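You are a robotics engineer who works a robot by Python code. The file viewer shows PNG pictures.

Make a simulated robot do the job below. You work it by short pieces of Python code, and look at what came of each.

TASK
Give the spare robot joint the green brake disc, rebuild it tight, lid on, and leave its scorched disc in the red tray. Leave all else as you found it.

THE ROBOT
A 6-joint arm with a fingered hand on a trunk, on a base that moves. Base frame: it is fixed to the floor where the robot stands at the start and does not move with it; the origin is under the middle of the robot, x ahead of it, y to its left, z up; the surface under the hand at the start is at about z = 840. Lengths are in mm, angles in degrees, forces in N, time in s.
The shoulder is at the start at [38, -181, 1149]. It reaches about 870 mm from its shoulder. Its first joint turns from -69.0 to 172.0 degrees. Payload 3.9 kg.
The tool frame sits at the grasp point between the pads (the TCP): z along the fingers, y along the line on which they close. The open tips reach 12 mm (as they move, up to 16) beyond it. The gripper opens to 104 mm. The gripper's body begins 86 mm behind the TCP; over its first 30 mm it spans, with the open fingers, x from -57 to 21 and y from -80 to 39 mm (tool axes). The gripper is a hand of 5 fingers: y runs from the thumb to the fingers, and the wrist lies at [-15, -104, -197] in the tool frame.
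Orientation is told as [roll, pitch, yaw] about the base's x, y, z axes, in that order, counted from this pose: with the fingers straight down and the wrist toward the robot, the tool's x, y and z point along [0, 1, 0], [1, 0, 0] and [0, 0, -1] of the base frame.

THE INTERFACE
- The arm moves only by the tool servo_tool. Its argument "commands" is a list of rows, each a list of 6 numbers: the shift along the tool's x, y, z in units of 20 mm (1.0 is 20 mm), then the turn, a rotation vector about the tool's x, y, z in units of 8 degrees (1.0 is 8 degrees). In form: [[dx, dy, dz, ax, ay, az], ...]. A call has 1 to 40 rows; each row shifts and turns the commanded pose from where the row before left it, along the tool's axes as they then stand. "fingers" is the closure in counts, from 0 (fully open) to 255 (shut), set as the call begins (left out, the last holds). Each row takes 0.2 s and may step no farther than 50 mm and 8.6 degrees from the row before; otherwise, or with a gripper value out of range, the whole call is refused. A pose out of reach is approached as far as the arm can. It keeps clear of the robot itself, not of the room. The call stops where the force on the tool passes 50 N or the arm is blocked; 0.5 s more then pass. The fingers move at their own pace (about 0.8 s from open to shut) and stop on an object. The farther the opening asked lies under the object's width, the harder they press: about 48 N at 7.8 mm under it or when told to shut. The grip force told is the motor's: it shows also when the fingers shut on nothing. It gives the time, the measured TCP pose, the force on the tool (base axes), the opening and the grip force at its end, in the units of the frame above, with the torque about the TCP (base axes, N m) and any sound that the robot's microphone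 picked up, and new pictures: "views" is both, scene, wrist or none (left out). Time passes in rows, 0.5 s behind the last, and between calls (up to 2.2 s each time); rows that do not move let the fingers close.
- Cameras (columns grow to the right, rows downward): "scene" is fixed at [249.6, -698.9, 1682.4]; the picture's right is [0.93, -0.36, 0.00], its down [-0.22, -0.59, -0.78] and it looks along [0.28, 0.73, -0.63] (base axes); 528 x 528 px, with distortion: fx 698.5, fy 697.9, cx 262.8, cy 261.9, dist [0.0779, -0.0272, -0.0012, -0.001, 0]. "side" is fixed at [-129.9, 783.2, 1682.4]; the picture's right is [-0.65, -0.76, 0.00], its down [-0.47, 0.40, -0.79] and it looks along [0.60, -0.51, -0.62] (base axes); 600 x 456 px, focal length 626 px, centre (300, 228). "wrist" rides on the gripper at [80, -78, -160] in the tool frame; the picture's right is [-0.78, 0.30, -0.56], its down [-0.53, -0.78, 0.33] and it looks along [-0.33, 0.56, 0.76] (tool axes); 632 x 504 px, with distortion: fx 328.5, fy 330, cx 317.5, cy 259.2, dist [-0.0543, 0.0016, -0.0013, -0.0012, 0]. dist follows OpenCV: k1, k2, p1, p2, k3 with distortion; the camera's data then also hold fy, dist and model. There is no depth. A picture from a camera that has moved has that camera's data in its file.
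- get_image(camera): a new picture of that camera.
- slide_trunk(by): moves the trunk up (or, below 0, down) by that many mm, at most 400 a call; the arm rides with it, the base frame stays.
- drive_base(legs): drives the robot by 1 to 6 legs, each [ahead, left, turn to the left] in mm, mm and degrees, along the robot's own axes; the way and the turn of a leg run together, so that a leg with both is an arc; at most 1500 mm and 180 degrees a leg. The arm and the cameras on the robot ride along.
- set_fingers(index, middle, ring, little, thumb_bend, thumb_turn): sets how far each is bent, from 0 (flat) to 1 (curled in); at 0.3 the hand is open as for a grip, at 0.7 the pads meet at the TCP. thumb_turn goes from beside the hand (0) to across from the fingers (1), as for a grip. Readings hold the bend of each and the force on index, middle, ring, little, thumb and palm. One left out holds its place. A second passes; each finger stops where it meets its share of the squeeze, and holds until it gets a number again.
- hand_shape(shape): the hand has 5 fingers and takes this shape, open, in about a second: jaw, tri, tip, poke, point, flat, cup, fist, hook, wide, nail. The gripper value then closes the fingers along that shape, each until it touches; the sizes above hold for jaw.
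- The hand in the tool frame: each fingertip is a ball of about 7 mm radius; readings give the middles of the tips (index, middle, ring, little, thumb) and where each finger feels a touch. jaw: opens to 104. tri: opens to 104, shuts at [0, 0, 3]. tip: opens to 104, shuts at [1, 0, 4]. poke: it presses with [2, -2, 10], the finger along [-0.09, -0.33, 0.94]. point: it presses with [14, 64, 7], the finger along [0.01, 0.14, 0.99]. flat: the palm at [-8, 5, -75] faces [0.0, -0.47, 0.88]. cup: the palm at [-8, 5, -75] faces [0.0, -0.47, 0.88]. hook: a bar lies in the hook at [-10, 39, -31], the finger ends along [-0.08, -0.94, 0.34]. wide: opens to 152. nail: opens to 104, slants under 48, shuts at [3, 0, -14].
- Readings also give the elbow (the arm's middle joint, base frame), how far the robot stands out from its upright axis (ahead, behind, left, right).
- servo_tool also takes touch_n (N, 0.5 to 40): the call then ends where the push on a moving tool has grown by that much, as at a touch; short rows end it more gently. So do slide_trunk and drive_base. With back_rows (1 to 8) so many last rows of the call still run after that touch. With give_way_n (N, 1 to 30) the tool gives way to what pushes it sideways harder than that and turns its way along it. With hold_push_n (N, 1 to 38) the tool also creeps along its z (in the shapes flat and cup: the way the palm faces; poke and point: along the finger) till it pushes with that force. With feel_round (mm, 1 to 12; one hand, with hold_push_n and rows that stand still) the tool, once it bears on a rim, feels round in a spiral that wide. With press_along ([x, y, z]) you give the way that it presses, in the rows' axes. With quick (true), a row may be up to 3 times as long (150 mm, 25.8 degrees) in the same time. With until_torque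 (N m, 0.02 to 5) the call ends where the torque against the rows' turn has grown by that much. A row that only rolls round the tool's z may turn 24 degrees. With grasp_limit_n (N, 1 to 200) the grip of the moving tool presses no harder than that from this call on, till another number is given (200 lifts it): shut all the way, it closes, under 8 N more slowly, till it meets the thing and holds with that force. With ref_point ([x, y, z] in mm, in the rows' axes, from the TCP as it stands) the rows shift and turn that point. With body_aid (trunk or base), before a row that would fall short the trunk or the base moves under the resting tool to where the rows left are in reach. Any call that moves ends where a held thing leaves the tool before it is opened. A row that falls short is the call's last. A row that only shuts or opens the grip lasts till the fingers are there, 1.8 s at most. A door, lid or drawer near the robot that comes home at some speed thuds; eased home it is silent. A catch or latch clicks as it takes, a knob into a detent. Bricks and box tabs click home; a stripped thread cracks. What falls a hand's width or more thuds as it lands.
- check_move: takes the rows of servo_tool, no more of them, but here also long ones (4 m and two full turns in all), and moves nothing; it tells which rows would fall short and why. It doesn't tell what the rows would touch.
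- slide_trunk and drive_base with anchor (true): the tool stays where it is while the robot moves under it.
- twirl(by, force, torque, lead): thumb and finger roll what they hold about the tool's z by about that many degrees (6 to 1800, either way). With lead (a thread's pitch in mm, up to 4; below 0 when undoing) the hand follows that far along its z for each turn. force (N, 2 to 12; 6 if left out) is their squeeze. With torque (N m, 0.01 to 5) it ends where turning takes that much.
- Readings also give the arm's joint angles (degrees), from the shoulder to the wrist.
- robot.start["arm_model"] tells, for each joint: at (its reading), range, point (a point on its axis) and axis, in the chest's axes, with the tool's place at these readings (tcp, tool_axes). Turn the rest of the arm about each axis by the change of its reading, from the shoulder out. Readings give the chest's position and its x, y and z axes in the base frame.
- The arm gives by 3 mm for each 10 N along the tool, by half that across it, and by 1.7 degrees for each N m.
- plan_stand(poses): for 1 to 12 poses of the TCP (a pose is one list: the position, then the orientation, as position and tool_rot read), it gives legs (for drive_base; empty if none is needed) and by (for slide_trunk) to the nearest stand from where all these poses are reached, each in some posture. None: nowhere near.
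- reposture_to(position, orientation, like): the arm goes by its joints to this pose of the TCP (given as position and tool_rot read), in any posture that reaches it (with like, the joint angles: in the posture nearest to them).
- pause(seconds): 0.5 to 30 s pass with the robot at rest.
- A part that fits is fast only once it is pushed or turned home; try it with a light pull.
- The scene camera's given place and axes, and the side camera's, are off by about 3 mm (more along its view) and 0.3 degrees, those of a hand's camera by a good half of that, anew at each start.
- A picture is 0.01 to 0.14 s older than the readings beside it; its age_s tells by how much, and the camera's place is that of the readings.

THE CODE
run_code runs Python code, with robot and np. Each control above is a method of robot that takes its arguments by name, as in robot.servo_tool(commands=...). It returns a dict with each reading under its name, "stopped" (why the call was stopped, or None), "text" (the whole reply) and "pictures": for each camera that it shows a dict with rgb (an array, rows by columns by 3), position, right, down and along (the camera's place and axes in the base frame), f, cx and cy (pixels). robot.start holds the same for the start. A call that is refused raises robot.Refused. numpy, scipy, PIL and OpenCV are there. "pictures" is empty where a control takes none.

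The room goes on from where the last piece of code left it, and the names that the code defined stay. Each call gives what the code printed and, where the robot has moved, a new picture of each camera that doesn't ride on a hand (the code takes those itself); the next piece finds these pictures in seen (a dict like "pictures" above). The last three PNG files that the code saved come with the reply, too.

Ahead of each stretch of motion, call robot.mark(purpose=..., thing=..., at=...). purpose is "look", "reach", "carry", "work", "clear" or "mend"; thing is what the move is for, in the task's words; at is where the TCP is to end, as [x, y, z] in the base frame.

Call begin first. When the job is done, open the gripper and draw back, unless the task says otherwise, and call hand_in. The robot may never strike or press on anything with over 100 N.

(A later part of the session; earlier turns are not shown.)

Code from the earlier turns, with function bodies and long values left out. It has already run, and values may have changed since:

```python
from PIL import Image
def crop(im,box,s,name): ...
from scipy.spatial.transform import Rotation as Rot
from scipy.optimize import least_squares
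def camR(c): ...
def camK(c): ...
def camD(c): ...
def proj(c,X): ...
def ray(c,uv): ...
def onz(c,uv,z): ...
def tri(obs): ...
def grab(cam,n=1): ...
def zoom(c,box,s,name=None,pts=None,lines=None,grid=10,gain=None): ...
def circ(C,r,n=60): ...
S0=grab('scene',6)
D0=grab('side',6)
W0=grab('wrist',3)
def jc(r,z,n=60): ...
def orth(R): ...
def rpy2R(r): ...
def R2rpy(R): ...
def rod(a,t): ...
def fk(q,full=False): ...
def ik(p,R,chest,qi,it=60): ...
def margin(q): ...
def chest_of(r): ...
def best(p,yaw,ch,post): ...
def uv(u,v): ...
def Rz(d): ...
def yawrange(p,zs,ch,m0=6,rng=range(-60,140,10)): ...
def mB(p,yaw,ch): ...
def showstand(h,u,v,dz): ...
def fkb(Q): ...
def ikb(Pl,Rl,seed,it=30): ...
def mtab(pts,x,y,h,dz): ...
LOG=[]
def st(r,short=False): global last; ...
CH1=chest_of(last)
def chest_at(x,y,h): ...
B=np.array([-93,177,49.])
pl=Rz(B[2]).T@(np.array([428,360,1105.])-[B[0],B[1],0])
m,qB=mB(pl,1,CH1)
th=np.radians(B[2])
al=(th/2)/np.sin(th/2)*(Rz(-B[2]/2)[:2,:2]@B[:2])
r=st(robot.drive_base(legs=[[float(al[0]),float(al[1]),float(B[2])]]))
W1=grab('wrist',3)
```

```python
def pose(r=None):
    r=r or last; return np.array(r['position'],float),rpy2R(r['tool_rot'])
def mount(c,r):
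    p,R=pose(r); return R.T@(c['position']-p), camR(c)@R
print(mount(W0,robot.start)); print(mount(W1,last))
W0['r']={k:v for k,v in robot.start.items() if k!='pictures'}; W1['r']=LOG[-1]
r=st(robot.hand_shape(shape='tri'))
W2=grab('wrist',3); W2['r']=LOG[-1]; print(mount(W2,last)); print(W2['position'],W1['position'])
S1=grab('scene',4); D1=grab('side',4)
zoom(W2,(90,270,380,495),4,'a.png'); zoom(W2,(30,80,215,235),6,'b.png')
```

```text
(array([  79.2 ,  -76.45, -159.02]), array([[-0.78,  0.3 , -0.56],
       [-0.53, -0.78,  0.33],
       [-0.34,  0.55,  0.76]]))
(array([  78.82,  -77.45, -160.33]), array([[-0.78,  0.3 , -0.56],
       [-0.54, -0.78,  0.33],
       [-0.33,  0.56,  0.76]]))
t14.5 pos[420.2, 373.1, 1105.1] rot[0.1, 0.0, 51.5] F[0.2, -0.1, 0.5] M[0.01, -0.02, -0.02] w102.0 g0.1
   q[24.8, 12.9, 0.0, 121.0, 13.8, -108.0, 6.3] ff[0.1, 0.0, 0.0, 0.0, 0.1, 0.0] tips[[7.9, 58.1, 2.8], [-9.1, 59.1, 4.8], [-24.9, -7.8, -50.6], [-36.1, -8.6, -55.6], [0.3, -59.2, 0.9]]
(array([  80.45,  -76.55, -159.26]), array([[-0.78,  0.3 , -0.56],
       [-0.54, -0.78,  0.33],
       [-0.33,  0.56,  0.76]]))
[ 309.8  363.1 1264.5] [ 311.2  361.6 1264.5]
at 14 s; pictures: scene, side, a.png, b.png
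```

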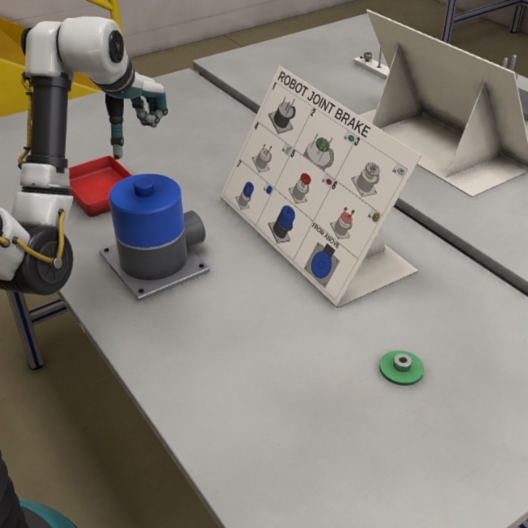

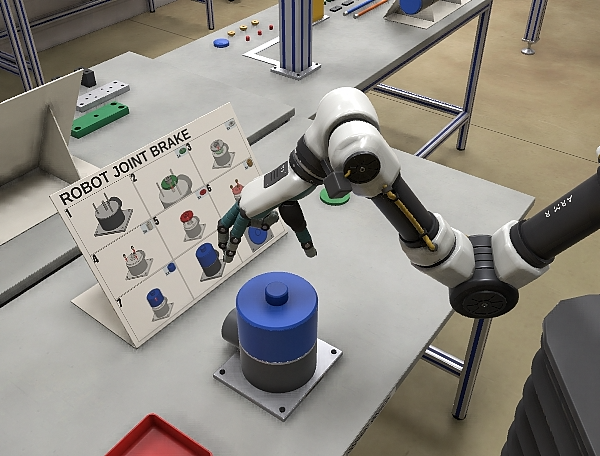

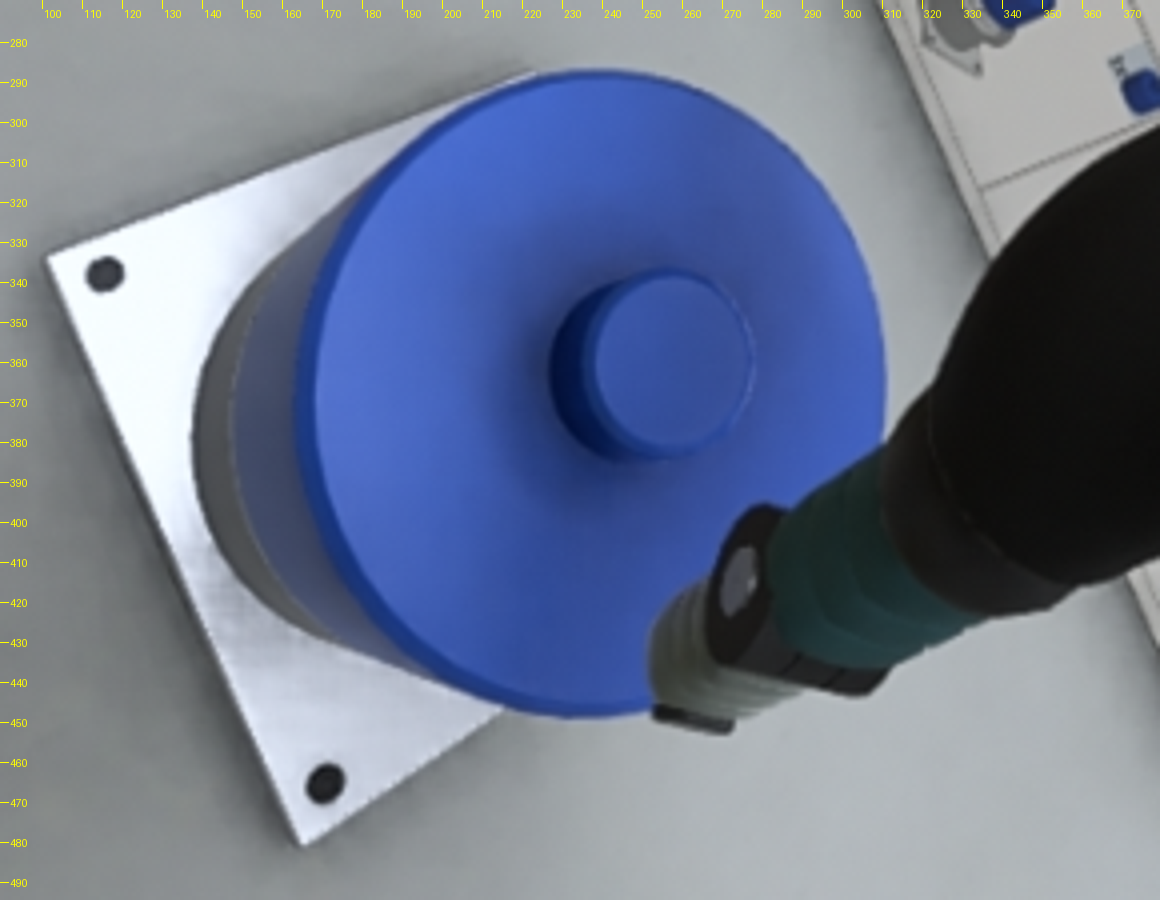

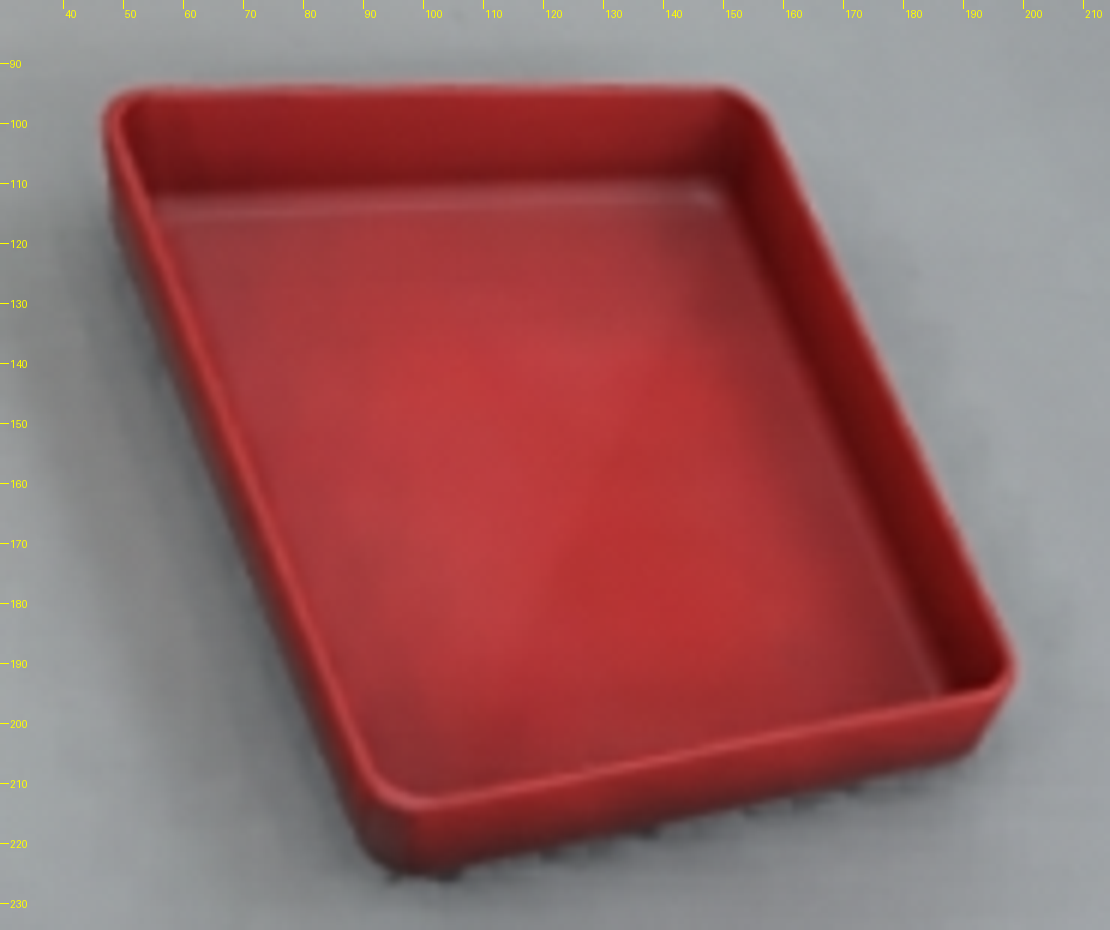

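```python
def blob(c,uv0,rad=5,dark=True):
    g=c['rgb'].astype(float).mean(2); u,v=uv0
    for k in range(3):
        yy,xx=np.mgrid[int(v)-rad-3:int(v)+rad+4,int(u)-rad-3:int(u)+rad+4]; pa=g[yy,xx]; d=np.hypot(xx-u,yy-v)
        bg=np.median(pa[(d>rad-1)&(d<rad+1)]); lo=pa[d<rad].min() if dark else pa[d<rad].max()
        w=np.clip(((pa-bg)/(lo-bg)-0.25)/0.5,0,1)*(d<rad); u=(w*xx).sum()/w.sum(); v=(w*yy).sum()/w.sum()
    return np.array([u,v])
OBS=[]  # (picture, landmark, uv, sigma)
def ob(c,n,p,s=0.3): OBS.append((c,n,np.array(p,float),s))
S0['kind']='scene';D0['kind']='side'
for w in (W0,W1,W2): w['kind']='wrist'
for n,p in (('s-+',(106,249.3)),('s--',(140.5,290.3)),('s+-',(200.8,265.3))): ob(S0,n,blob(S0,p,4),0.15)
for n,p in (('s-+',(281.5,408.7)),('s--',(333,351)),('s++',(221.7,371))): ob(D0,n,blob(D0,p,4),0.15)
for w in (W1,W2):
    for n,p in (('s-+',(115.6,337.8)),('s--',(170.8,465))): ob(w,n,blob(w,p,7),0.15)
ob(S0,'knob',(143.5,182),.4); ob(D0,'knob',(276,289.3),.4); ob(W2,'knob',(257.7,359.3),.4)
ob(S0,'hub',blob(S0,(402.5,359.4),6),.2); ob(D0,'hub',blob(D0,(334.4,188.9),4),.3); ob(W0,'hub',blob(W0,(269.8,86.4),8),.3)
for o in OBS: print(o[0]['kind'],o[1],o[2])
im=Image.new('RGB',(1200,1200))
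pts={'bl':[(S0,(221,197)),(D0,(136,348)),(W2,(295,238))],'br':[(S0,(337,306)),(D0,(288,232)),(W2,(402,481))],'tl':[(S0,(279,66)),(D0,(49,195)),(W2,(479,141))],'tr':[(S0,(421,155)),(D0,(229,102))]}
for i,(k,L) in enumerate(pts.items()):
    for j,(c,p) in enumerate(L): im.paste(zoom(c,(p[0]-12,p[1]-12,p[0]+13,p[1]+13),12,grid=5),(j*300,i*300))
im.crop((0,0,900,1200)).save('a.png')
```

```text
scene s-+ [106.16 249.67]
scene s-- [140.62 290.46]
scene s+- [200.9  265.47]
side s-+ [281.72 409.14]
side s-- [333.28 351.3 ]
side s++ [221.95 371.55]
wrist s-+ [114.9  337.96]
wrist s-- [170.   465.58]
wrist s-+ [115.81 338.15]
wrist s-- [170.92 465.49]
scene knob [143.5 182. ]
side knob [276.  289.3]
wrist knob [257.7 359.3]
scene hub [402.58 359.58]
side hub [334.59 188.82]
wrist hub [269.89  86.6 ]
at 14 s; pictures: a.png
```

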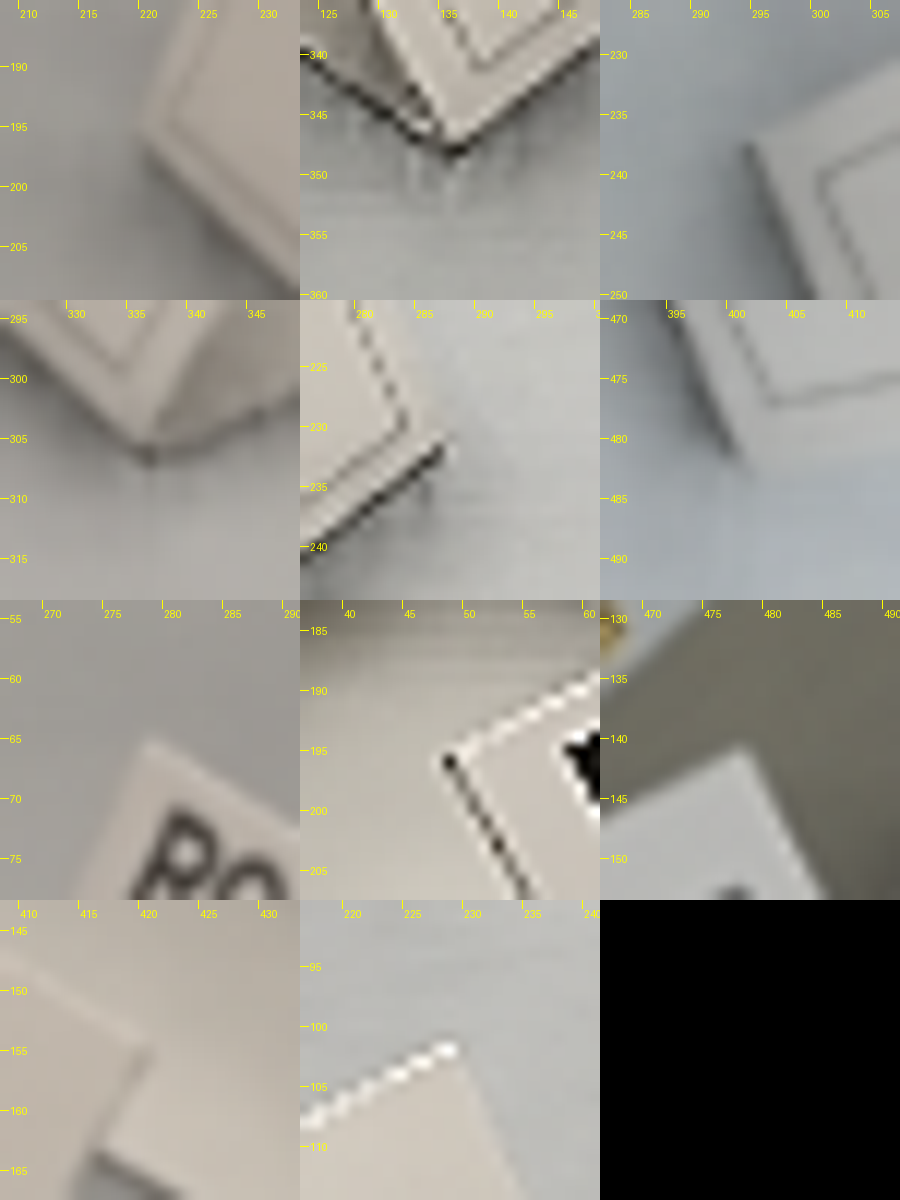

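```python
for c,p in ((S0,(222.5,194.8)),(D0,(138.2,341.4)),(W2,(300.8,239.8))): ob(c,'ibl',p,.4)
for c,p in ((S0,(334.5,299.7)),(D0,(284.3,230.2)),(W2,(403.7,477.2))): ob(c,'ibr',p,.4)
for c,p in ((S0,(278.8,64.8)),(D0,(49,195)),(W2,(478.4,140.3))): ob(c,'tl',p,.7)
for c,p in ((S0,(421.3,155)),(D0,(229.3,101.6))): ob(c,'tr',p,.7)
MP0=np.array([79.6,-77.3,-159.7]); MR0=orth(np.mean([mount(w,w['r'])[1] for w in (W0,W1,W2)],0))
def mkcam(c,p,R):
    d=dict(c); d['position']=np.array(p); d['right'],d['down'],d['along']=R; return d
def rv(x): return Rot.from_rotvec(np.radians(x)).as_matrix()
def wpose(w):
    p,R=pose(w['r']); R2=camR(w).T@MR0; Rm=orth(R+R2); p2=w['position']-Rm@MP0
    return (p+p2)/2,Rm
CAL=dict(scene=np.zeros(6),side=np.zeros(6),wrist=np.zeros(6)); LM={}
def fixcam(c,d,base): return mkcam(c,base['position']+d[:3],rv(d[3:])@camR(base))
def wcam(c,p,R,d): return mkcam(c,p+R@(MP0+d[:3]),rv(d[3:])@MR0@R.T)
def cal(c):
    if c['kind']=='wrist':
        p,R=c.get('pose') or wpose(c); return wcam(c,p,R,CAL['wrist'])
    return fixcam(c,CAL[c['kind']],S0 if c['kind']=='scene' else D0)
def fastproj(pos,R,c,X):
    Xc=R@(X-pos); x=Xc[0]/Xc[2]; y=Xc[1]/Xc[2]; k1,k2,p1,p2,k3=c.get('dist',(0,0,0,0,0)); r2=x*x+y*y; f=1+k1*r2+k2*r2*r2
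    return np.array([c['f']*(x*f+2*p1*x*y+p2*(r2+2*x*x))+c['cx'],c.get('fy',c['f'])*(y*f+p1*(r2+2*y*y)+2*p2*x*y)+c['cy']])
def BA(extra=None,verbose=True):
    ws=[]
    for o in OBS:
        if o[0]['kind']=='wrist' and not any(o[0] is w for w in ws): ws.append(o[0])
    names=list(dict.fromkeys(o[1] for o in OBS))
    for n in names:
        if n not in LM:
            oo=[(cal(o[0]),o[2]) for o in OBS if o[1]==n]
            LM[n]=tri(oo)[0] if len(oo)>1 else onz(oo[0][0],oo[0][1],847.5)[0]
    wp=[wpose(w) for w in ws]; wi={id(w):i for i,w in enumerate(ws)}; ni={n:i for i,n in enumerate(names)}
    x0=np.r_[CAL['scene'],CAL['side'],CAL['wrist'],np.zeros(6*len(ws)),np.concatenate([LM[n] for n in names])]; o3=18+6*len(ws)
    RS,RDd=camR(S0),camR(D0)
    def f(x,split=False):
        cams={'scene':(S0['position']+x[:3],rv(x[3:6])@RS),'side':(D0['position']+x[6:9],rv(x[9:12])@RDd)}; Mr=rv(x[15:18])@MR0
        for i,(p,R) in enumerate(wp):
            d=x[18+6*i:24+6*i]; R=rv(d[3:])@R; cams[i]=(p+d[:3]+R@(MP0+x[12:15]),Mr@R.T)
        L=x[o3:].reshape(-1,3); res=[]
        for c,n,p,s in OBS:
            k=wi[id(c)] if c['kind']=='wrist' else c['kind']
            res.append((fastproj(*cams[k],c,L[ni[n]])-p)/s)
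        if split: return res
        pri=[x[:3]/2.5,x[3:6]/.25,x[6:9]/2.5,x[9:12]/.25,x[12:15]/1.6,x[15:18]/.17,(x[18:o3].reshape(-1,6)/[.5,.5,.5,.06,.06,.06]).ravel()]
        D={n:L[ni[n]] for n in names}
        return np.r_[np.concatenate(res),np.concatenate(pri),extra(D) if extra else []]
    s=least_squares(f,x0,loss='soft_l1',f_scale=2.0); x=s.x
    CAL['scene'],CAL['side'],CAL['wrist']=x[:6],x[6:12],x[12:18]
    for i,w in enumerate(ws): d=x[18+6*i:24+6*i]; w['pose']=(wp[i][0]+d[:3],rv(d[3:])@wp[i][1])
    sd=np.sqrt(np.diag(np.linalg.pinv(s.jac.T@s.jac)))
    for n in names: LM[n]=x[o3+3*ni[n]:o3+3*ni[n]+3]
    if verbose:
        print('cost',s.cost,'n',len(OBS)); print(CAL,'sd wrist',sd[12:18])
        for n in names: print(' ',n,LM[n],'+-',sd[o3+3*ni[n]:o3+3*ni[n]+3])
        for o,e in zip(OBS,f(x,True)):
            if np.abs(e).max()>2.5: print('  out',o[0]['kind'],o[1],e*o[3])
def ex1(D):
    z=[D[n][2] for n in ('s-+','s--','s+-','s++')]
    c=(D['s-+']+D['s+-'])/2; c2=(D['s--']+D['s++'])/2
    return np.r_[np.diff(z)/.1,(c-c2)[:2]/.1,(c-D['knob'])[:2]/.7]
BA(ex1)
```

```text
cost 7.282985065377961 n 27
{'scene': array([-1.23,  2.68, -0.62, -0.12,  0.18,  0.01]), 'side': array([-0.75, -2.  ,  2.84, -0.01, -0.05,  0.04]), 'wrist': array([-1.84,  1.95,  0.77,  0.08, -0.1 ,  0.13])} sd wrist [1.4  1.33 1.5  0.12 0.12 0.1 ]
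  s-+ [344.85 414.92 853.8 ] +- [1.51 1.29 2.07]
  s-- [379.21 273.31 853.8 ] +- [1.53 1.28 2.06]
  s+- [501.21 302.94 853.82] +- [1.78 1.4  2.06]
  s++ [466.83 444.5  853.82] +- [1.76 1.42 2.07]
  knob [ 423.31  358.96 1022.11] +- [1.59 1.34 1.85]
  hub [728.66 -52.26 864.31] +- [2.28 1.6  2.19]
  ibl [615.26 518.77 854.59] +- [2.21 1.71 2.39]
  ibr [694.49 125.37 853.98] +- [2.22 1.63 2.17]
  tl [ 756.62  556.14 1107.81] +- [2.61 2.01 2.03]
  tr [ 840.94  144.52 1105.92] +- [2.64 2.17 2.09]
at 14 s; pictures: none, as the robot has not moved
```

```python
CMD=[np.mean([W1['pose'][0],W2['pose'][0]],0),rpy2R([0.07,0.05,51.5])]
def RY(yaw,roll=0,pitch=0): return rpy2R([roll,pitch,yaw])
def mkrows(poses,start=None):
    p,R=start or CMD; rows=[]
    for p2,R2 in poses:
        rows.append([float(x) for x in np.r_[R.T@(p2-p)/20,np.degrees(Rot.from_matrix(R.T@R2).as_rotvec())/8]]); p,R=p2,R2
    return rows
def path(wps,v=36,rad=35,w=6.5,acc=14,vend=None,start=None):
    # wps: list of (pos,R or None); rounded corners, eased ends; v in mm per row
    p,R=start or CMD; Ps=[np.array(p,float)];Rs=[R]
    for a,b in wps: Ps.append(np.array(a,float)); Rs.append(Rs[-1] if b is None else (RY(b) if np.isscalar(b) else b))
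    X=[np.r_[P_,np.degrees(Rot.from_matrix(R_@R.T).as_rotvec())*v/w] for P_,R_ in zip(Ps,Rs)]
    D=[X[0]]
    for i in range(1,len(X)-1):
        a=X[i-1]-X[i]; b=X[i+1]-X[i]; la,lb=np.linalg.norm(a[:3])+1e-6,np.linalg.norm(b[:3])+1e-6
        ri=rad[i-1] if not np.isscalar(rad) else rad
        ra=min(ri,la*(0.5 if i>1 else 1)); rb=min(ri,lb*(0.5 if i<len(X)-2 else 1))
        A=X[i]+a*ra/la; C=X[i]+b*rb/lb
        for t in np.linspace(0,1,12): D.append((1-t)**2*A+2*t*(1-t)*X[i]+t*t*C)
    D.append(X[-1]); D=np.array(D); dd=np.diff(D,axis=0)
    s=np.r_[0,np.cumsum(np.maximum(np.linalg.norm(dd[:,:3],axis=1),np.linalg.norm(dd[:,3:],axis=1))+1e-9)]; Lt=s[-1]
    n=1
    while True:
        k=np.arange(n); sp=np.minimum(v,np.minimum(acc*(k+.7),acc*(n-k-.3) if vend is None else vend*1.0+acc*.6*(n-k-1)))
        if sp.sum()>=Lt: break
        n+=1
    ss=np.cumsum(sp)*Lt/sp.sum(); Y=np.array([np.interp(ss,s,D[:,j]) for j in range(6)]).T
    return [(y[:3],rv(y[3:]*w/v)@R) for y in Y]
def chk(poses):
    ch=chest_of(last); q=np.array(last['joint angles']); mm=999; dq=0
    for p,R in poses:
        q2,e=ik(p,R,ch,q); dq=max(dq,np.abs(q2-q).max()); q=q2; mm=min(mm,margin(q) if e<1 else -99)
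    return round(mm,1),round(dq,1),q.round(0)
def run(poses,hold=0,short=True,test=True,**kw):
    global CMD
    rows=mkrows(poses)+[[0.]*6]*hold
    if test and len(poses):
        c=chk(poses)
        if c[0]<1.5: raise Exception(f'margin {c}')
    r=robot.servo_tool(commands=rows,**kw); st(r,short)
    if r['stopped'] or any(k in kw for k in ('hold_push_n','give_way_n')):
        CMD=[np.array(r['position'],float),CMD[1] if not len(poses) else poses[-1][1]]; print('   text:',r['text'].split('clock')[0][:400])
    elif len(poses): CMD=[np.array(poses[-1][0]),poses[-1][1]]
    print('   cmd',CMD[0],R2rpy(CMD[1]),'d',np.array(r['position'])-CMD[0])
    return r
def go(wps,hold=0,short=True,pk={},**kw): return run(path(wps,**pk),hold,short,**kw)
WS=[]
def look(n=2):
    w=grab('wrist',n); w['kind']='wrist'; w['r']=LOG[-1]; w['cmd']=(CMD[0].copy(),CMD[1].copy()); WS.append(w); return w
K=LM['knob'].copy()
r=go([([K[0],K[1],1050],50)],fingers=110,short=False)
W3=look(); c=cal(W3)
tp=pose()[0]+np.array(last['fingertips'])@pose()[1].T
zoom(c,(90,200,420,504),3,'a.png',lines=[circ(K,17),circ(K-[0,0,17],62.5)],pts=list(tp)+[LM['s-+'],LM['s--']],grid=20)
```

```text
t15.8 pos[423.2, 358.5, 1053.3] rot[-0.2, 0.0, 50.2] F[0.4, 0.9, 0.0] M[-0.01, 0.03, 0.0] w53.0 g0.0
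   joints allow a turn about the tool's z of: [90.0, -80.0]
   q[16.0, 15.3, 0.0, 120.5, 13.9, -98.6, 7.8] ff[0.0, 0.0, 0.0, 0.0, 0.0, 0.1] tips[[9.6, 35.4, 3.9], [-9.3, 34.3, 4.6], [-25.4, -6.2, -55.2], [-36.5, -7.7, -62.5], [0.4, -32.2, 3.1]]
   cmd [ 423.31  358.96 1050.  ] [ 0.  0. 50.] d [-0.11 -0.46  3.3 ]
at 16 s; pictures: scene, side, a.png
```

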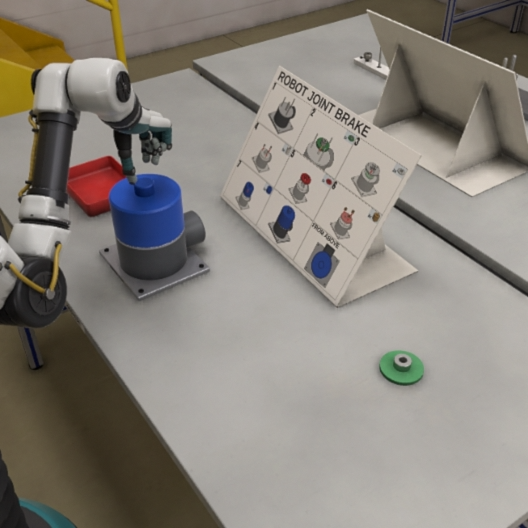

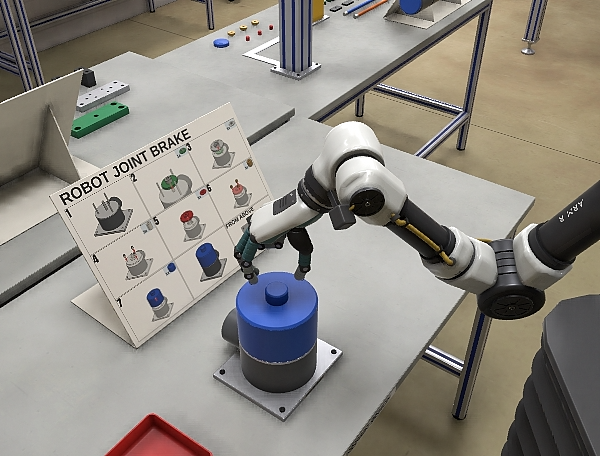

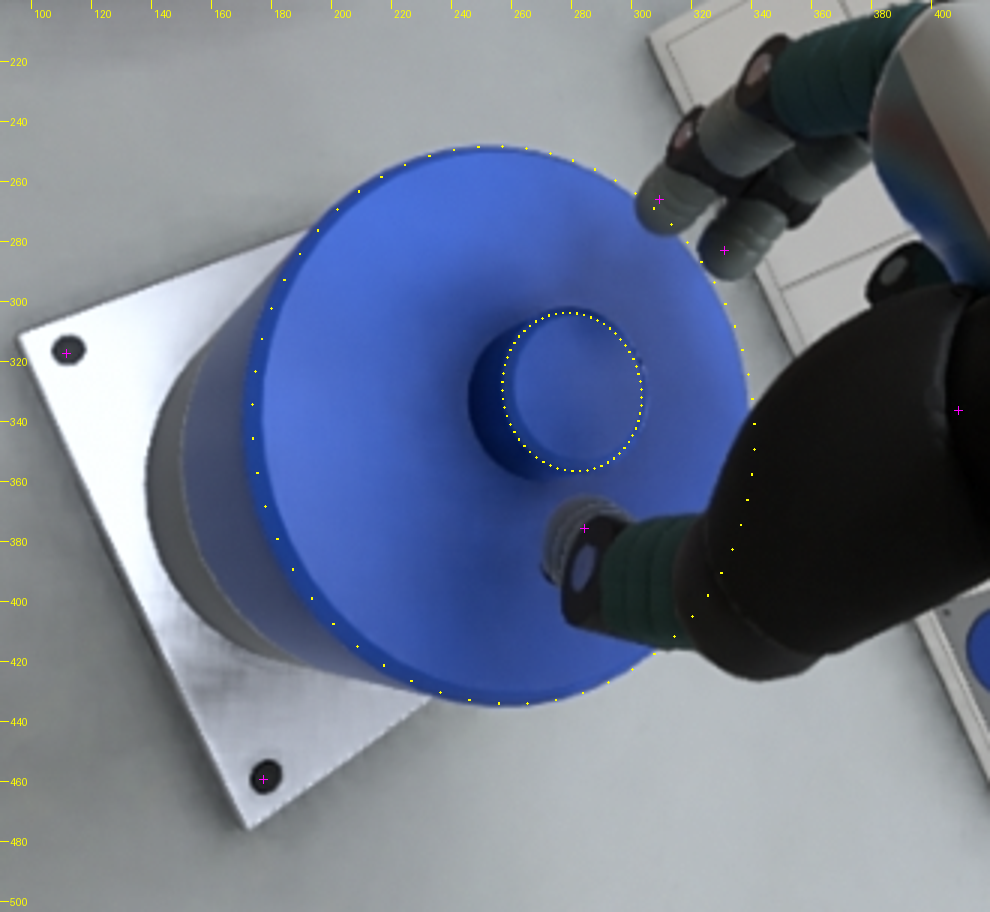

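```python
print(wpose(W3)[0], W3['position']-pose()[1]@MP0, W3['r']['position'])
c=cal(W3)
for n in ('s-+','s--'): ob(W3,n,blob(W3,proj(c,LM[n])[0],8),.15)
ob(W3,'knob',(281.8,328.3),.6)
zoom(W3,(235,240,360,410),7,'a.png',pts=list(tp))
BA(ex1); print(W3['pose'][0])
```

```text
[ 423.2   358.62 1053.13] [ 423.06  358.88 1052.88] [423.2, 358.5, 1053.3]
cost 8.893925183874323 n 30
{'scene': array([-1.29,  2.87, -0.72, -0.13,  0.18, -0.  ]), 'side': array([-0.66, -1.94,  2.92, -0.01, -0.05,  0.02]), 'wrist': array([-1.65,  1.69,  0.74,  0.06, -0.11,  0.12])} sd wrist [1.36 1.28 1.49 0.12 0.12 0.1 ]
  s-+ [344.78 415.18 854.18] +- [1.47 1.26 2.02]
  s-- [379.12 273.57 854.18] +- [1.49 1.25 2.01]
  s+- [501.08 303.14 854.2 ] +- [1.72 1.37 2.01]
  s++ [466.72 444.71 854.2 ] +- [1.71 1.39 2.02]
  knob [ 423.16  359.18 1022.35] +- [1.55 1.31 1.81]
  hub [728.45 -52.   864.53] +- [2.22 1.57 2.16]
  ibl [615.11 518.95 855.01] +- [2.16 1.68 2.35]
  ibr [694.33 125.64 854.25] +- [2.17 1.61 2.14]
  tl [ 756.46  556.24 1108.15] +- [2.56 1.99 2.01]
  tr [ 840.77  144.67 1106.14] +- [2.6  2.15 2.08]
[ 422.83  358.28 1052.8 ]
at 16 s; pictures: a.png
```

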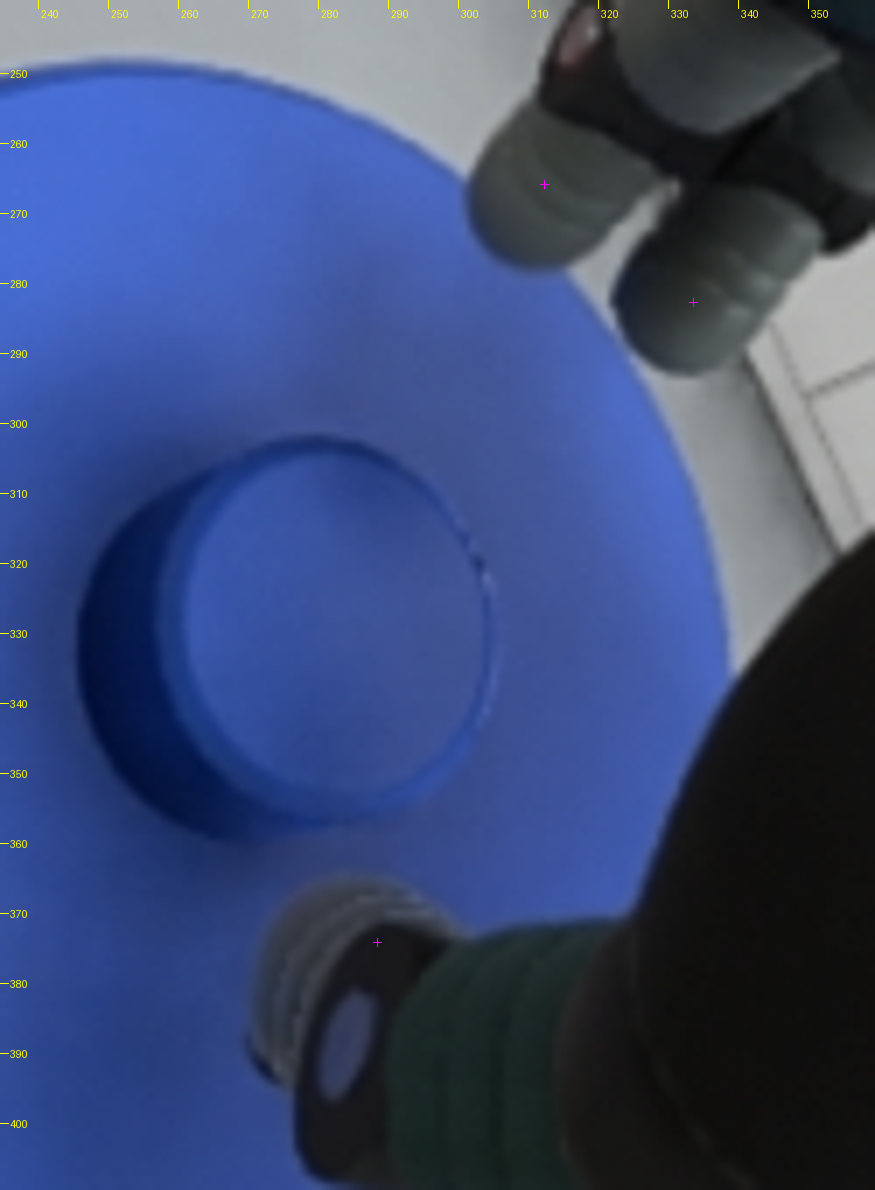

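```python
CMD[0]=np.array([423.1,358.6,1053.0])
K=LM['knob'].copy(); R50=RY(50)
pg=np.array([K[0],K[1],1019.0])-R50@[0,1.5,0]
r=go([(pg,50)],pk=dict(v=14,acc=8),touch_n=4)
if not r['stopped']:
    r=run([],hold=4,fingers=255,grasp_limit_n=25,short=False)
W4=look(); c=cal(W4)
tp=pose()[0]+np.array(last['fingertips'])@pose()[1].T
zoom(c,(90,170,420,504),3,'a.png',lines=[circ(K,17),circ(K-[0,0,17],62.5)],pts=list(tp)+[LM['s-+'],LM['s--']],grid=20)
print(last['text'])
```

```text
t17.6 pos[420.8, 359.0, 1016.0] rot[-0.2, 0.1, 50.2] F[-0.5, -0.2, -0.2] M[-0.01, 0.04, -0.01] w59.2 g0.1
   joints allow a turn about the tool's z of: [90.0, -90.0]
   cmd [ 422.19  358.03 1019.  ] [ 0.  0. 50.] d [-1.39  0.97 -3.  ]
t20.1 pos[420.9, 359.2, 1015.9] rot[-0.2, 0.0, 50.2] F[0.1, 0.2, -0.5] M[0.02, -0.02, 0.01] w26.0 g25.6
   mean force: [0.04, 0.38, -0.03]
   touch: [[8.2, 17.8, 4.7], [-8.2, 18.4, 3.9], None, None, [0.5, -14.6, 3.7]]
   joints allow a turn about the tool's z of: [90.0, -90.0]
   q[12.2, 14.0, 0.0, 117.9, 12.2, -92.4, 6.6] ff[12.6, 9.9, 0.1, 0.0, 24.0, 0.0] tips[[9.0, 22.3, 4.2], [-10.1, 23.3, 3.8], [-24.5, -6.8, -63.2], [-36.8, -7.5, -68.4], [-0.3, -20.1, 2.9]]
   cmd [ 422.19  358.03 1019.  ] [ 0.  0. 50.] d [-1.29  1.17 -3.1 ]
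clock: 20.1
position: [420.9, 359.2, 1015.9]
tool_rot: [-0.2, 0.0, 50.2]
ft_force: [0.1, 0.2, -0.5]
mean force: [0.04, 0.38, -0.03]
moment: [0.02, -0.02, 0.01]
grip_width: 26.0
grip_force: 25.6
shape: tri
bend: [0.58, 0.58, 1.0, 1.0, 0.61, 1.0]
finger forces: [12.6, 9.9, 0.1, 0.0, 24.0, 0.0]
fingertips: [[9.0, 22.3, 4.2], [-10.1, 23.3, 3.8], [-24.5, -6.8, -63.2], [-36.8, -7.5, -68.4], [-0.3, -20.1, 2.9]]
touch: [[8.2, 17.8, 4.7], [-8.2, 18.4, 3.9], -, -, [0.5, -14.6, 3.7]]
joint angles: [12.2, 14.0, 0.0, 117.9, 12.2, -92.4, 6.6]
elbow: [172.7, 93.0, 1041.7]
joints allow a turn about the tool's z of: [90.0, -90.0]
trunk travel left (down, up): [-452.0, 5.0]
robot x, y, heading: [-91.7, 176.2, 50.5]
stands out: [530.0, 309.0, 286.0, 346.0]
chest position: [-111.6, 152.7, 1349.0]
chest axes: [[0.636, 0.7717, -0.0008], [-0.7717, 0.636, 0.0025], [0.0024, -0.0009, 1.0]]
at 20 s; pictures: scene, side, a.png
```

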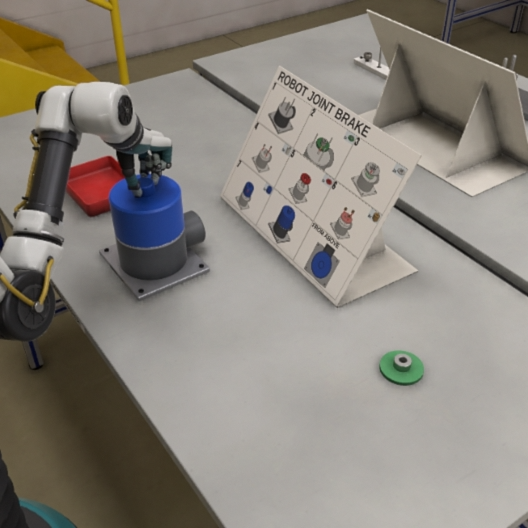

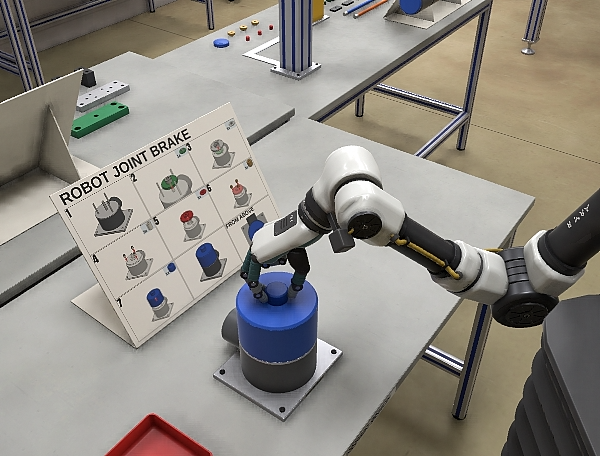

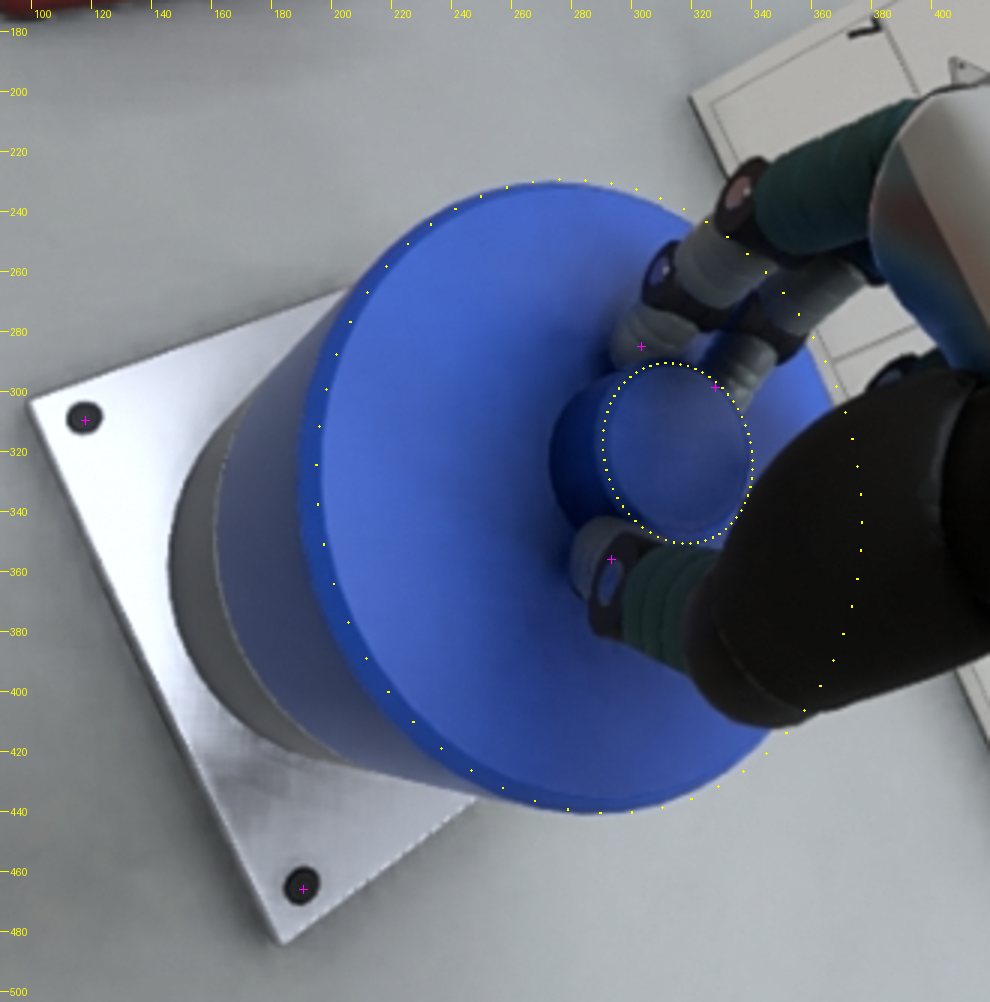

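```python
for n in ('s-+','s--'): ob(W4,n,blob(W4,proj(c,LM[n])[0],9),.15)
CMD[0]=np.array([421.2,359.0,1016.0]); LID_ON=(CMD[0].copy(),CMD[1].copy())
robot.mark(purpose='carry',thing='lid',at=[*map(float,uv(610,-30).round()),925])
r=go([(CMD[0]+[0,0,12],None)],pk=dict(v=4,acc=3),hold=2,short=False)
W5=look(); c=cal(W5); print(wpose(W5)[0])
zoom(c,(90,170,420,504),3,'a.png',grid=20)
```

```text
t21.4 pos[422.0, 359.3, 1027.9] rot[-0.2, 0.0, 50.2] F[-0.8, 0.4, -1.4] M[0.01, 0.01, -0.01] w25.5 g24.8
   mean force: [-0.17, -0.11, -1.9]
   touch: [[7.8, 18.5, 3.8], [-7.9, 19.2, 3.6], None, None, [0.0, -14.4, 3.5]]
   joints allow a turn about the tool's z of: [90.0, -90.0]
   heard: pop
   q[13.5, 14.4, 0.0, 118.8, 12.7, -94.5, 7.0] ff[11.9, 10.7, 0.0, 0.0, 23.9, 0.0] tips[[9.0, 22.3, 4.2], [-10.1, 23.3, 3.8], [-26.1, -4.8, -65.3], [-38.1, -6.0, -69.8], [-0.3, -20.1, 2.9]]
   cmd [ 421.2  359.  1028. ] [ 0.  0. 50.] d [ 0.8  0.3 -0.1]
[ 422.61  359.6  1027.81]
at 21 s; pictures: scene, side, a.png
```

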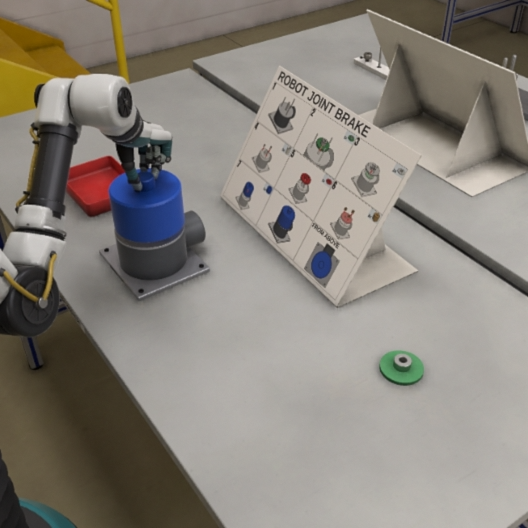

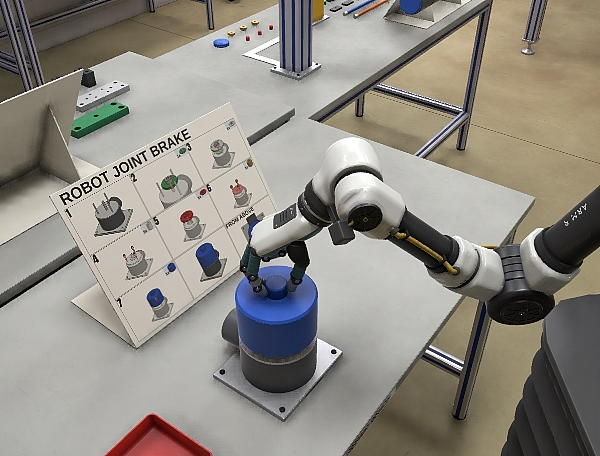

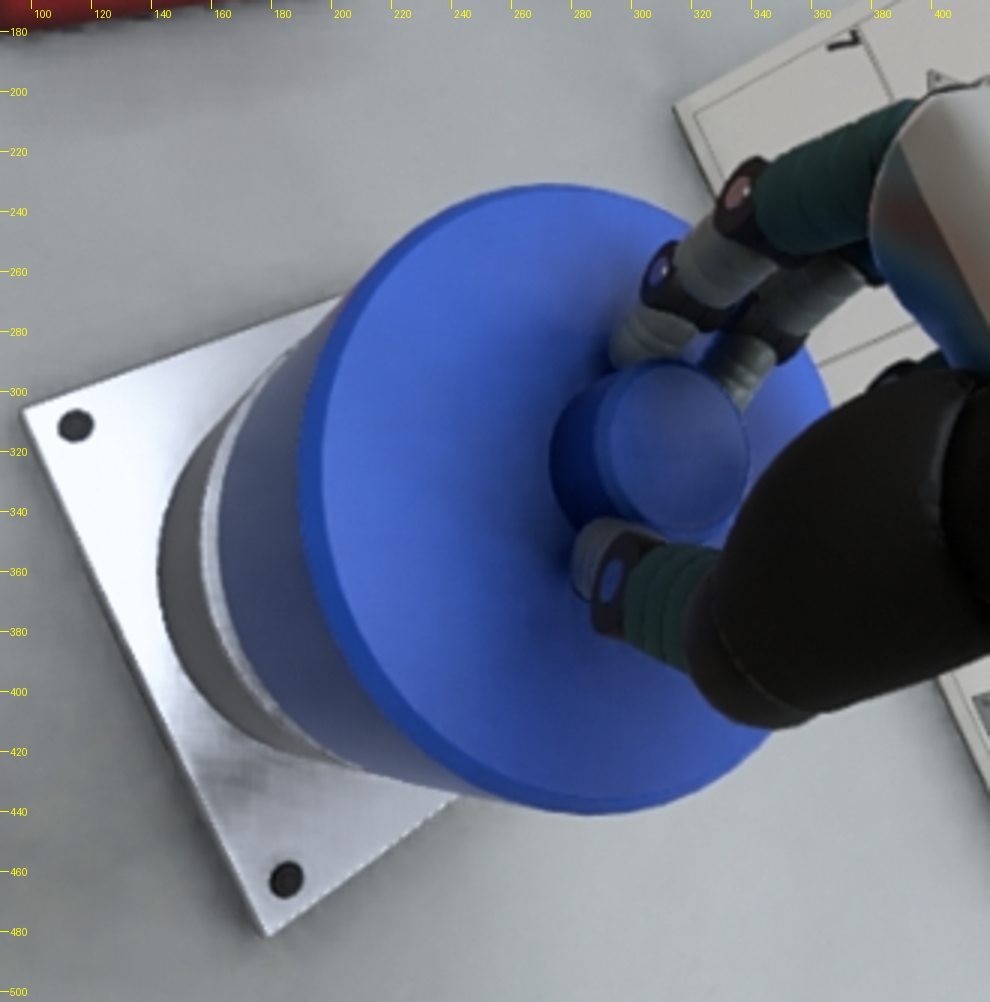

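```python
CH=chest_of(last)
def mmap(pts,yaw,ch=None):
    ch=ch or CH; pts=np.array(pts,float); Pl=(pts-ch[0])@ch[1]; Rl=np.tile(ch[1].T@RY(yaw),(len(pts),1,1))
    return ikb(Pl,Rl,np.array([20,25,0,90,10,-70,20.]),30)
us=np.arange(680,379,-30); vs=np.arange(170,-221,-30)
for yaw in (50,25,0):
    print('yaw',yaw,' margin min(z850,z930) / z1010'); print('    ',*[f'{v:7d}' for v in vs])
    for u in us:
        m=[mmap([[*uv(u,v),z] for v in vs],yaw)[0] for z in (850,930,1010)]
        f=lambda x:f'{x:3.0f}' if x>-99 else '  .'
        print(u,' ',*[f(min(a,b))+'/'+f(c_) for a,b,c_ in zip(*m)])
```

```text
yaw 50  margin min(z850,z930) / z1010
         170     140     110      80      50      20     -10     -40     -70    -100    -130    -160    -190    -220
680    47/ 41  49/ 42  50/ 44  50/ 46  48/ 49  46/ 51  43/ 54  36/ 57   ./ 58   ./ 59   ./ 57   ./ 49   ./ 37   ./  .
650    48/ 39  51/ 41  53/ 44  56/ 48  58/ 53  61/ 56  59/ 57  56/ 59  51/ 52  44/ 46  30/ 45   ./ 47   ./ 51   ./ 45
620    48/ 38  51/ 42  54/ 46  55/ 46  56/ 46  56/ 47  58/  .  54/  .  50/  .  47/  .  47/  .  43/  .  20/  .   ./  .
590    48/ 38  49/ 39  48/ 39  47/ 38  48/ 39  48/  .  45/  .  35/  .   ./  .   8/  .   2/  .   7/  .  15/  .  23/  .
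560    43/ 34  42/ 32  41/ 31  40/  .  41/  .  39/  .   ./  .   ./  .   ./  .   ./  .   ./  .   ./  .   ./  .   ./  .
530    37/ 27  35/ 26  34/ 25  34/  .  35/  .   ./  .   ./  .   ./  .   ./  .   ./  .   ./  .   ./  .   ./  .   ./  .
500    31/ 21  29/ 20  29/  .  29/  .   ./  .   ./  .   ./  .   ./  .   ./  .   ./  .   ./  .   ./  .   ./  .   ./  .
470    25/ 15  24/ 14  24/  .  25/  .   ./  .   ./  .   ./  .   ./  .   ./  .   ./  .   ./  .   ./  .   ./  .   ./  .
440    20/ 10  19/  .  19/  .   ./  .   ./  .   ./  .   ./  .   ./  .   ./  .   ./  .   ./  .   ./  .   ./  .   ./  .
410    16/  5  15/  .  15/  .   ./  .   ./  .   ./  .   ./  .   ./  .   ./  .   ./  .   ./  .   ./  .   ./  .   ./  .
380    12/  1  11/  .  11/  .   ./  .   ./  .   ./  .   ./  .   ./  .   ./  .   ./  .   ./  .   ./  .   ./  .   ./  .
yaw 25  margin min(z850,z930) / z1010
         170     140     110      80      50      20     -10     -40     -70    -100    -130    -160    -190    -220
680    43/ 39  46/ 39  49/ 41  53/ 43  56/ 45  56/ 49  55/ 53  53/ 58  50/ 63  46/ 61  39/ 56  24/ 54   ./-13   ./ 56
650    43/ 36  46/ 37  50/ 39  52/ 42  55/ 46  58/ 50  61/ 51  62/ 52  60/  .  56/  .  53/  .  50/  .  42/  .   ./  .
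620    42/ 33  46/ 34  48/ 37  51/ 42  52/ 42  52/ 42  53/  .  52/  .  45/  .  37/  .  27/  .   ./  .   ./  .  25/  .
590    42/ 30  44/ 32  46/ 36  45/ 36  45/ 35  45/  .  46/  .  36/  .   ./  .   ./  .   ./  .   ./  .   ./  .   ./  .
560    41/ 28  41/ 31  40/ 30  39/ 29  38/  .  39/  .  31/  .   ./  .   ./  .   ./  .   ./  .   ./  .   ./  .   ./  .
530    38/ 25  35/ 26  34/ 24  33/ 22  32/  .  33/  .   ./  .   ./  .   ./  .   ./  .   ./  .   ./  .   ./  .   ./  .
500    32/ 22  30/ 20  28/ 18  27/  .  27/  .   ./  .   ./  .   ./  .   ./  .   ./  .   ./  .   ./  .   ./  .   ./  .
470    27/ 17  25/ 14  23/ 12  22/  .  23/  .   ./  .   ./  .   ./  .   ./  .   ./  .   ./  .   ./  .   ./  .   ./  .
440    23/ 13  20/  9  19/  7  18/  .   ./  .   ./  .   ./  .   ./  .   ./  .   ./  .   ./  .   ./  .   ./  .   ./  .
410    19/  8  16/  5  15/  2  14/  .   ./  .   ./  .   ./  .   ./  .   ./  .   ./  .   ./  .   ./  .   ./  .   ./  .
380    15/  5  13/  1  11/ -2  10/  .   ./  .   ./  .   ./  .   ./  .   ./  .   ./  .   ./  .   ./  .   ./  .   ./  .
yaw 0  margin min(z850,z930) / z1010
         170     140     110      80      50      20     -10     -40     -70    -100    -130    -160    -190    -220
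680    38/ 34  41/ 33  44/ 33  46/ 34  48/ 35  49/ 38  51/ 40  54/ 44  52/ 49  50/ 54  46/ 60  41/ 55  33/ 49   ./ 27
650    38/ 29  41/ 29  42/ 29  43/ 31  44/ 33  46/ 36  49/ 40  53/ 46  57/ 52  60/  .  56/  .  53/  .  50/  .  45/  .
620    37/ 25  38/ 25  39/ 26  40/ 28  42/ 30  44/ 35  48/ 42  53/ 42  53/  .  47/  .  39/  .  14/  .   ./  .   ./  .
590    35/ 22  35/ 22  36/ 23  37/ 25  40/ 29  43/ 36  46/  .  46/  .  40/  .   ./  .   ./  .   ./  .   ./  .   ./  .
560    33/ 19  33/ 19  33/ 20  35/ 23  38/ 28  39/ 28  39/  .  37/  .   ./  .   ./  .   ./  .   ./  .   ./  .   ./  .
530    31/ 17  31/ 17  31/ 18  33/ 21  34/ 23  33/  .  33/  .   ./  .   ./  .   ./  .   ./  .   ./  .   ./  .   ./  .
500    29/ 15  29/ 15  30/ 16  30/ 19  29/ 17  28/  .  26/  .   ./  .   ./  .   ./  .   ./  .   ./  .   ./  .   ./  .
470    27/ 14  28/ 13  27/ 14  25/ 14  23/  .  22/  .   ./  .   ./  .   ./  .   ./  .   ./  .   ./  .   ./  .   ./  .
440    24/ 14  26/ 12  23/ 12  21/  9  19/  .  18/  .   ./  .   ./  .   ./  .   ./  .   ./  .   ./  .   ./  .   ./  .
410    20/ 15  22/ 12  19/  8  17/  5  15/  .  14/  .   ./  .   ./  .   ./  .   ./  .   ./  .   ./  .   ./  .   ./  .
380    14/ 12  18/  8  15/  5  13/  1  11/  .  10/  .   ./  .   ./  .   ./  .   ./  .   ./  .   ./  .   ./  .   ./  .
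at 21 s; pictures: none, as the robot has not moved
```

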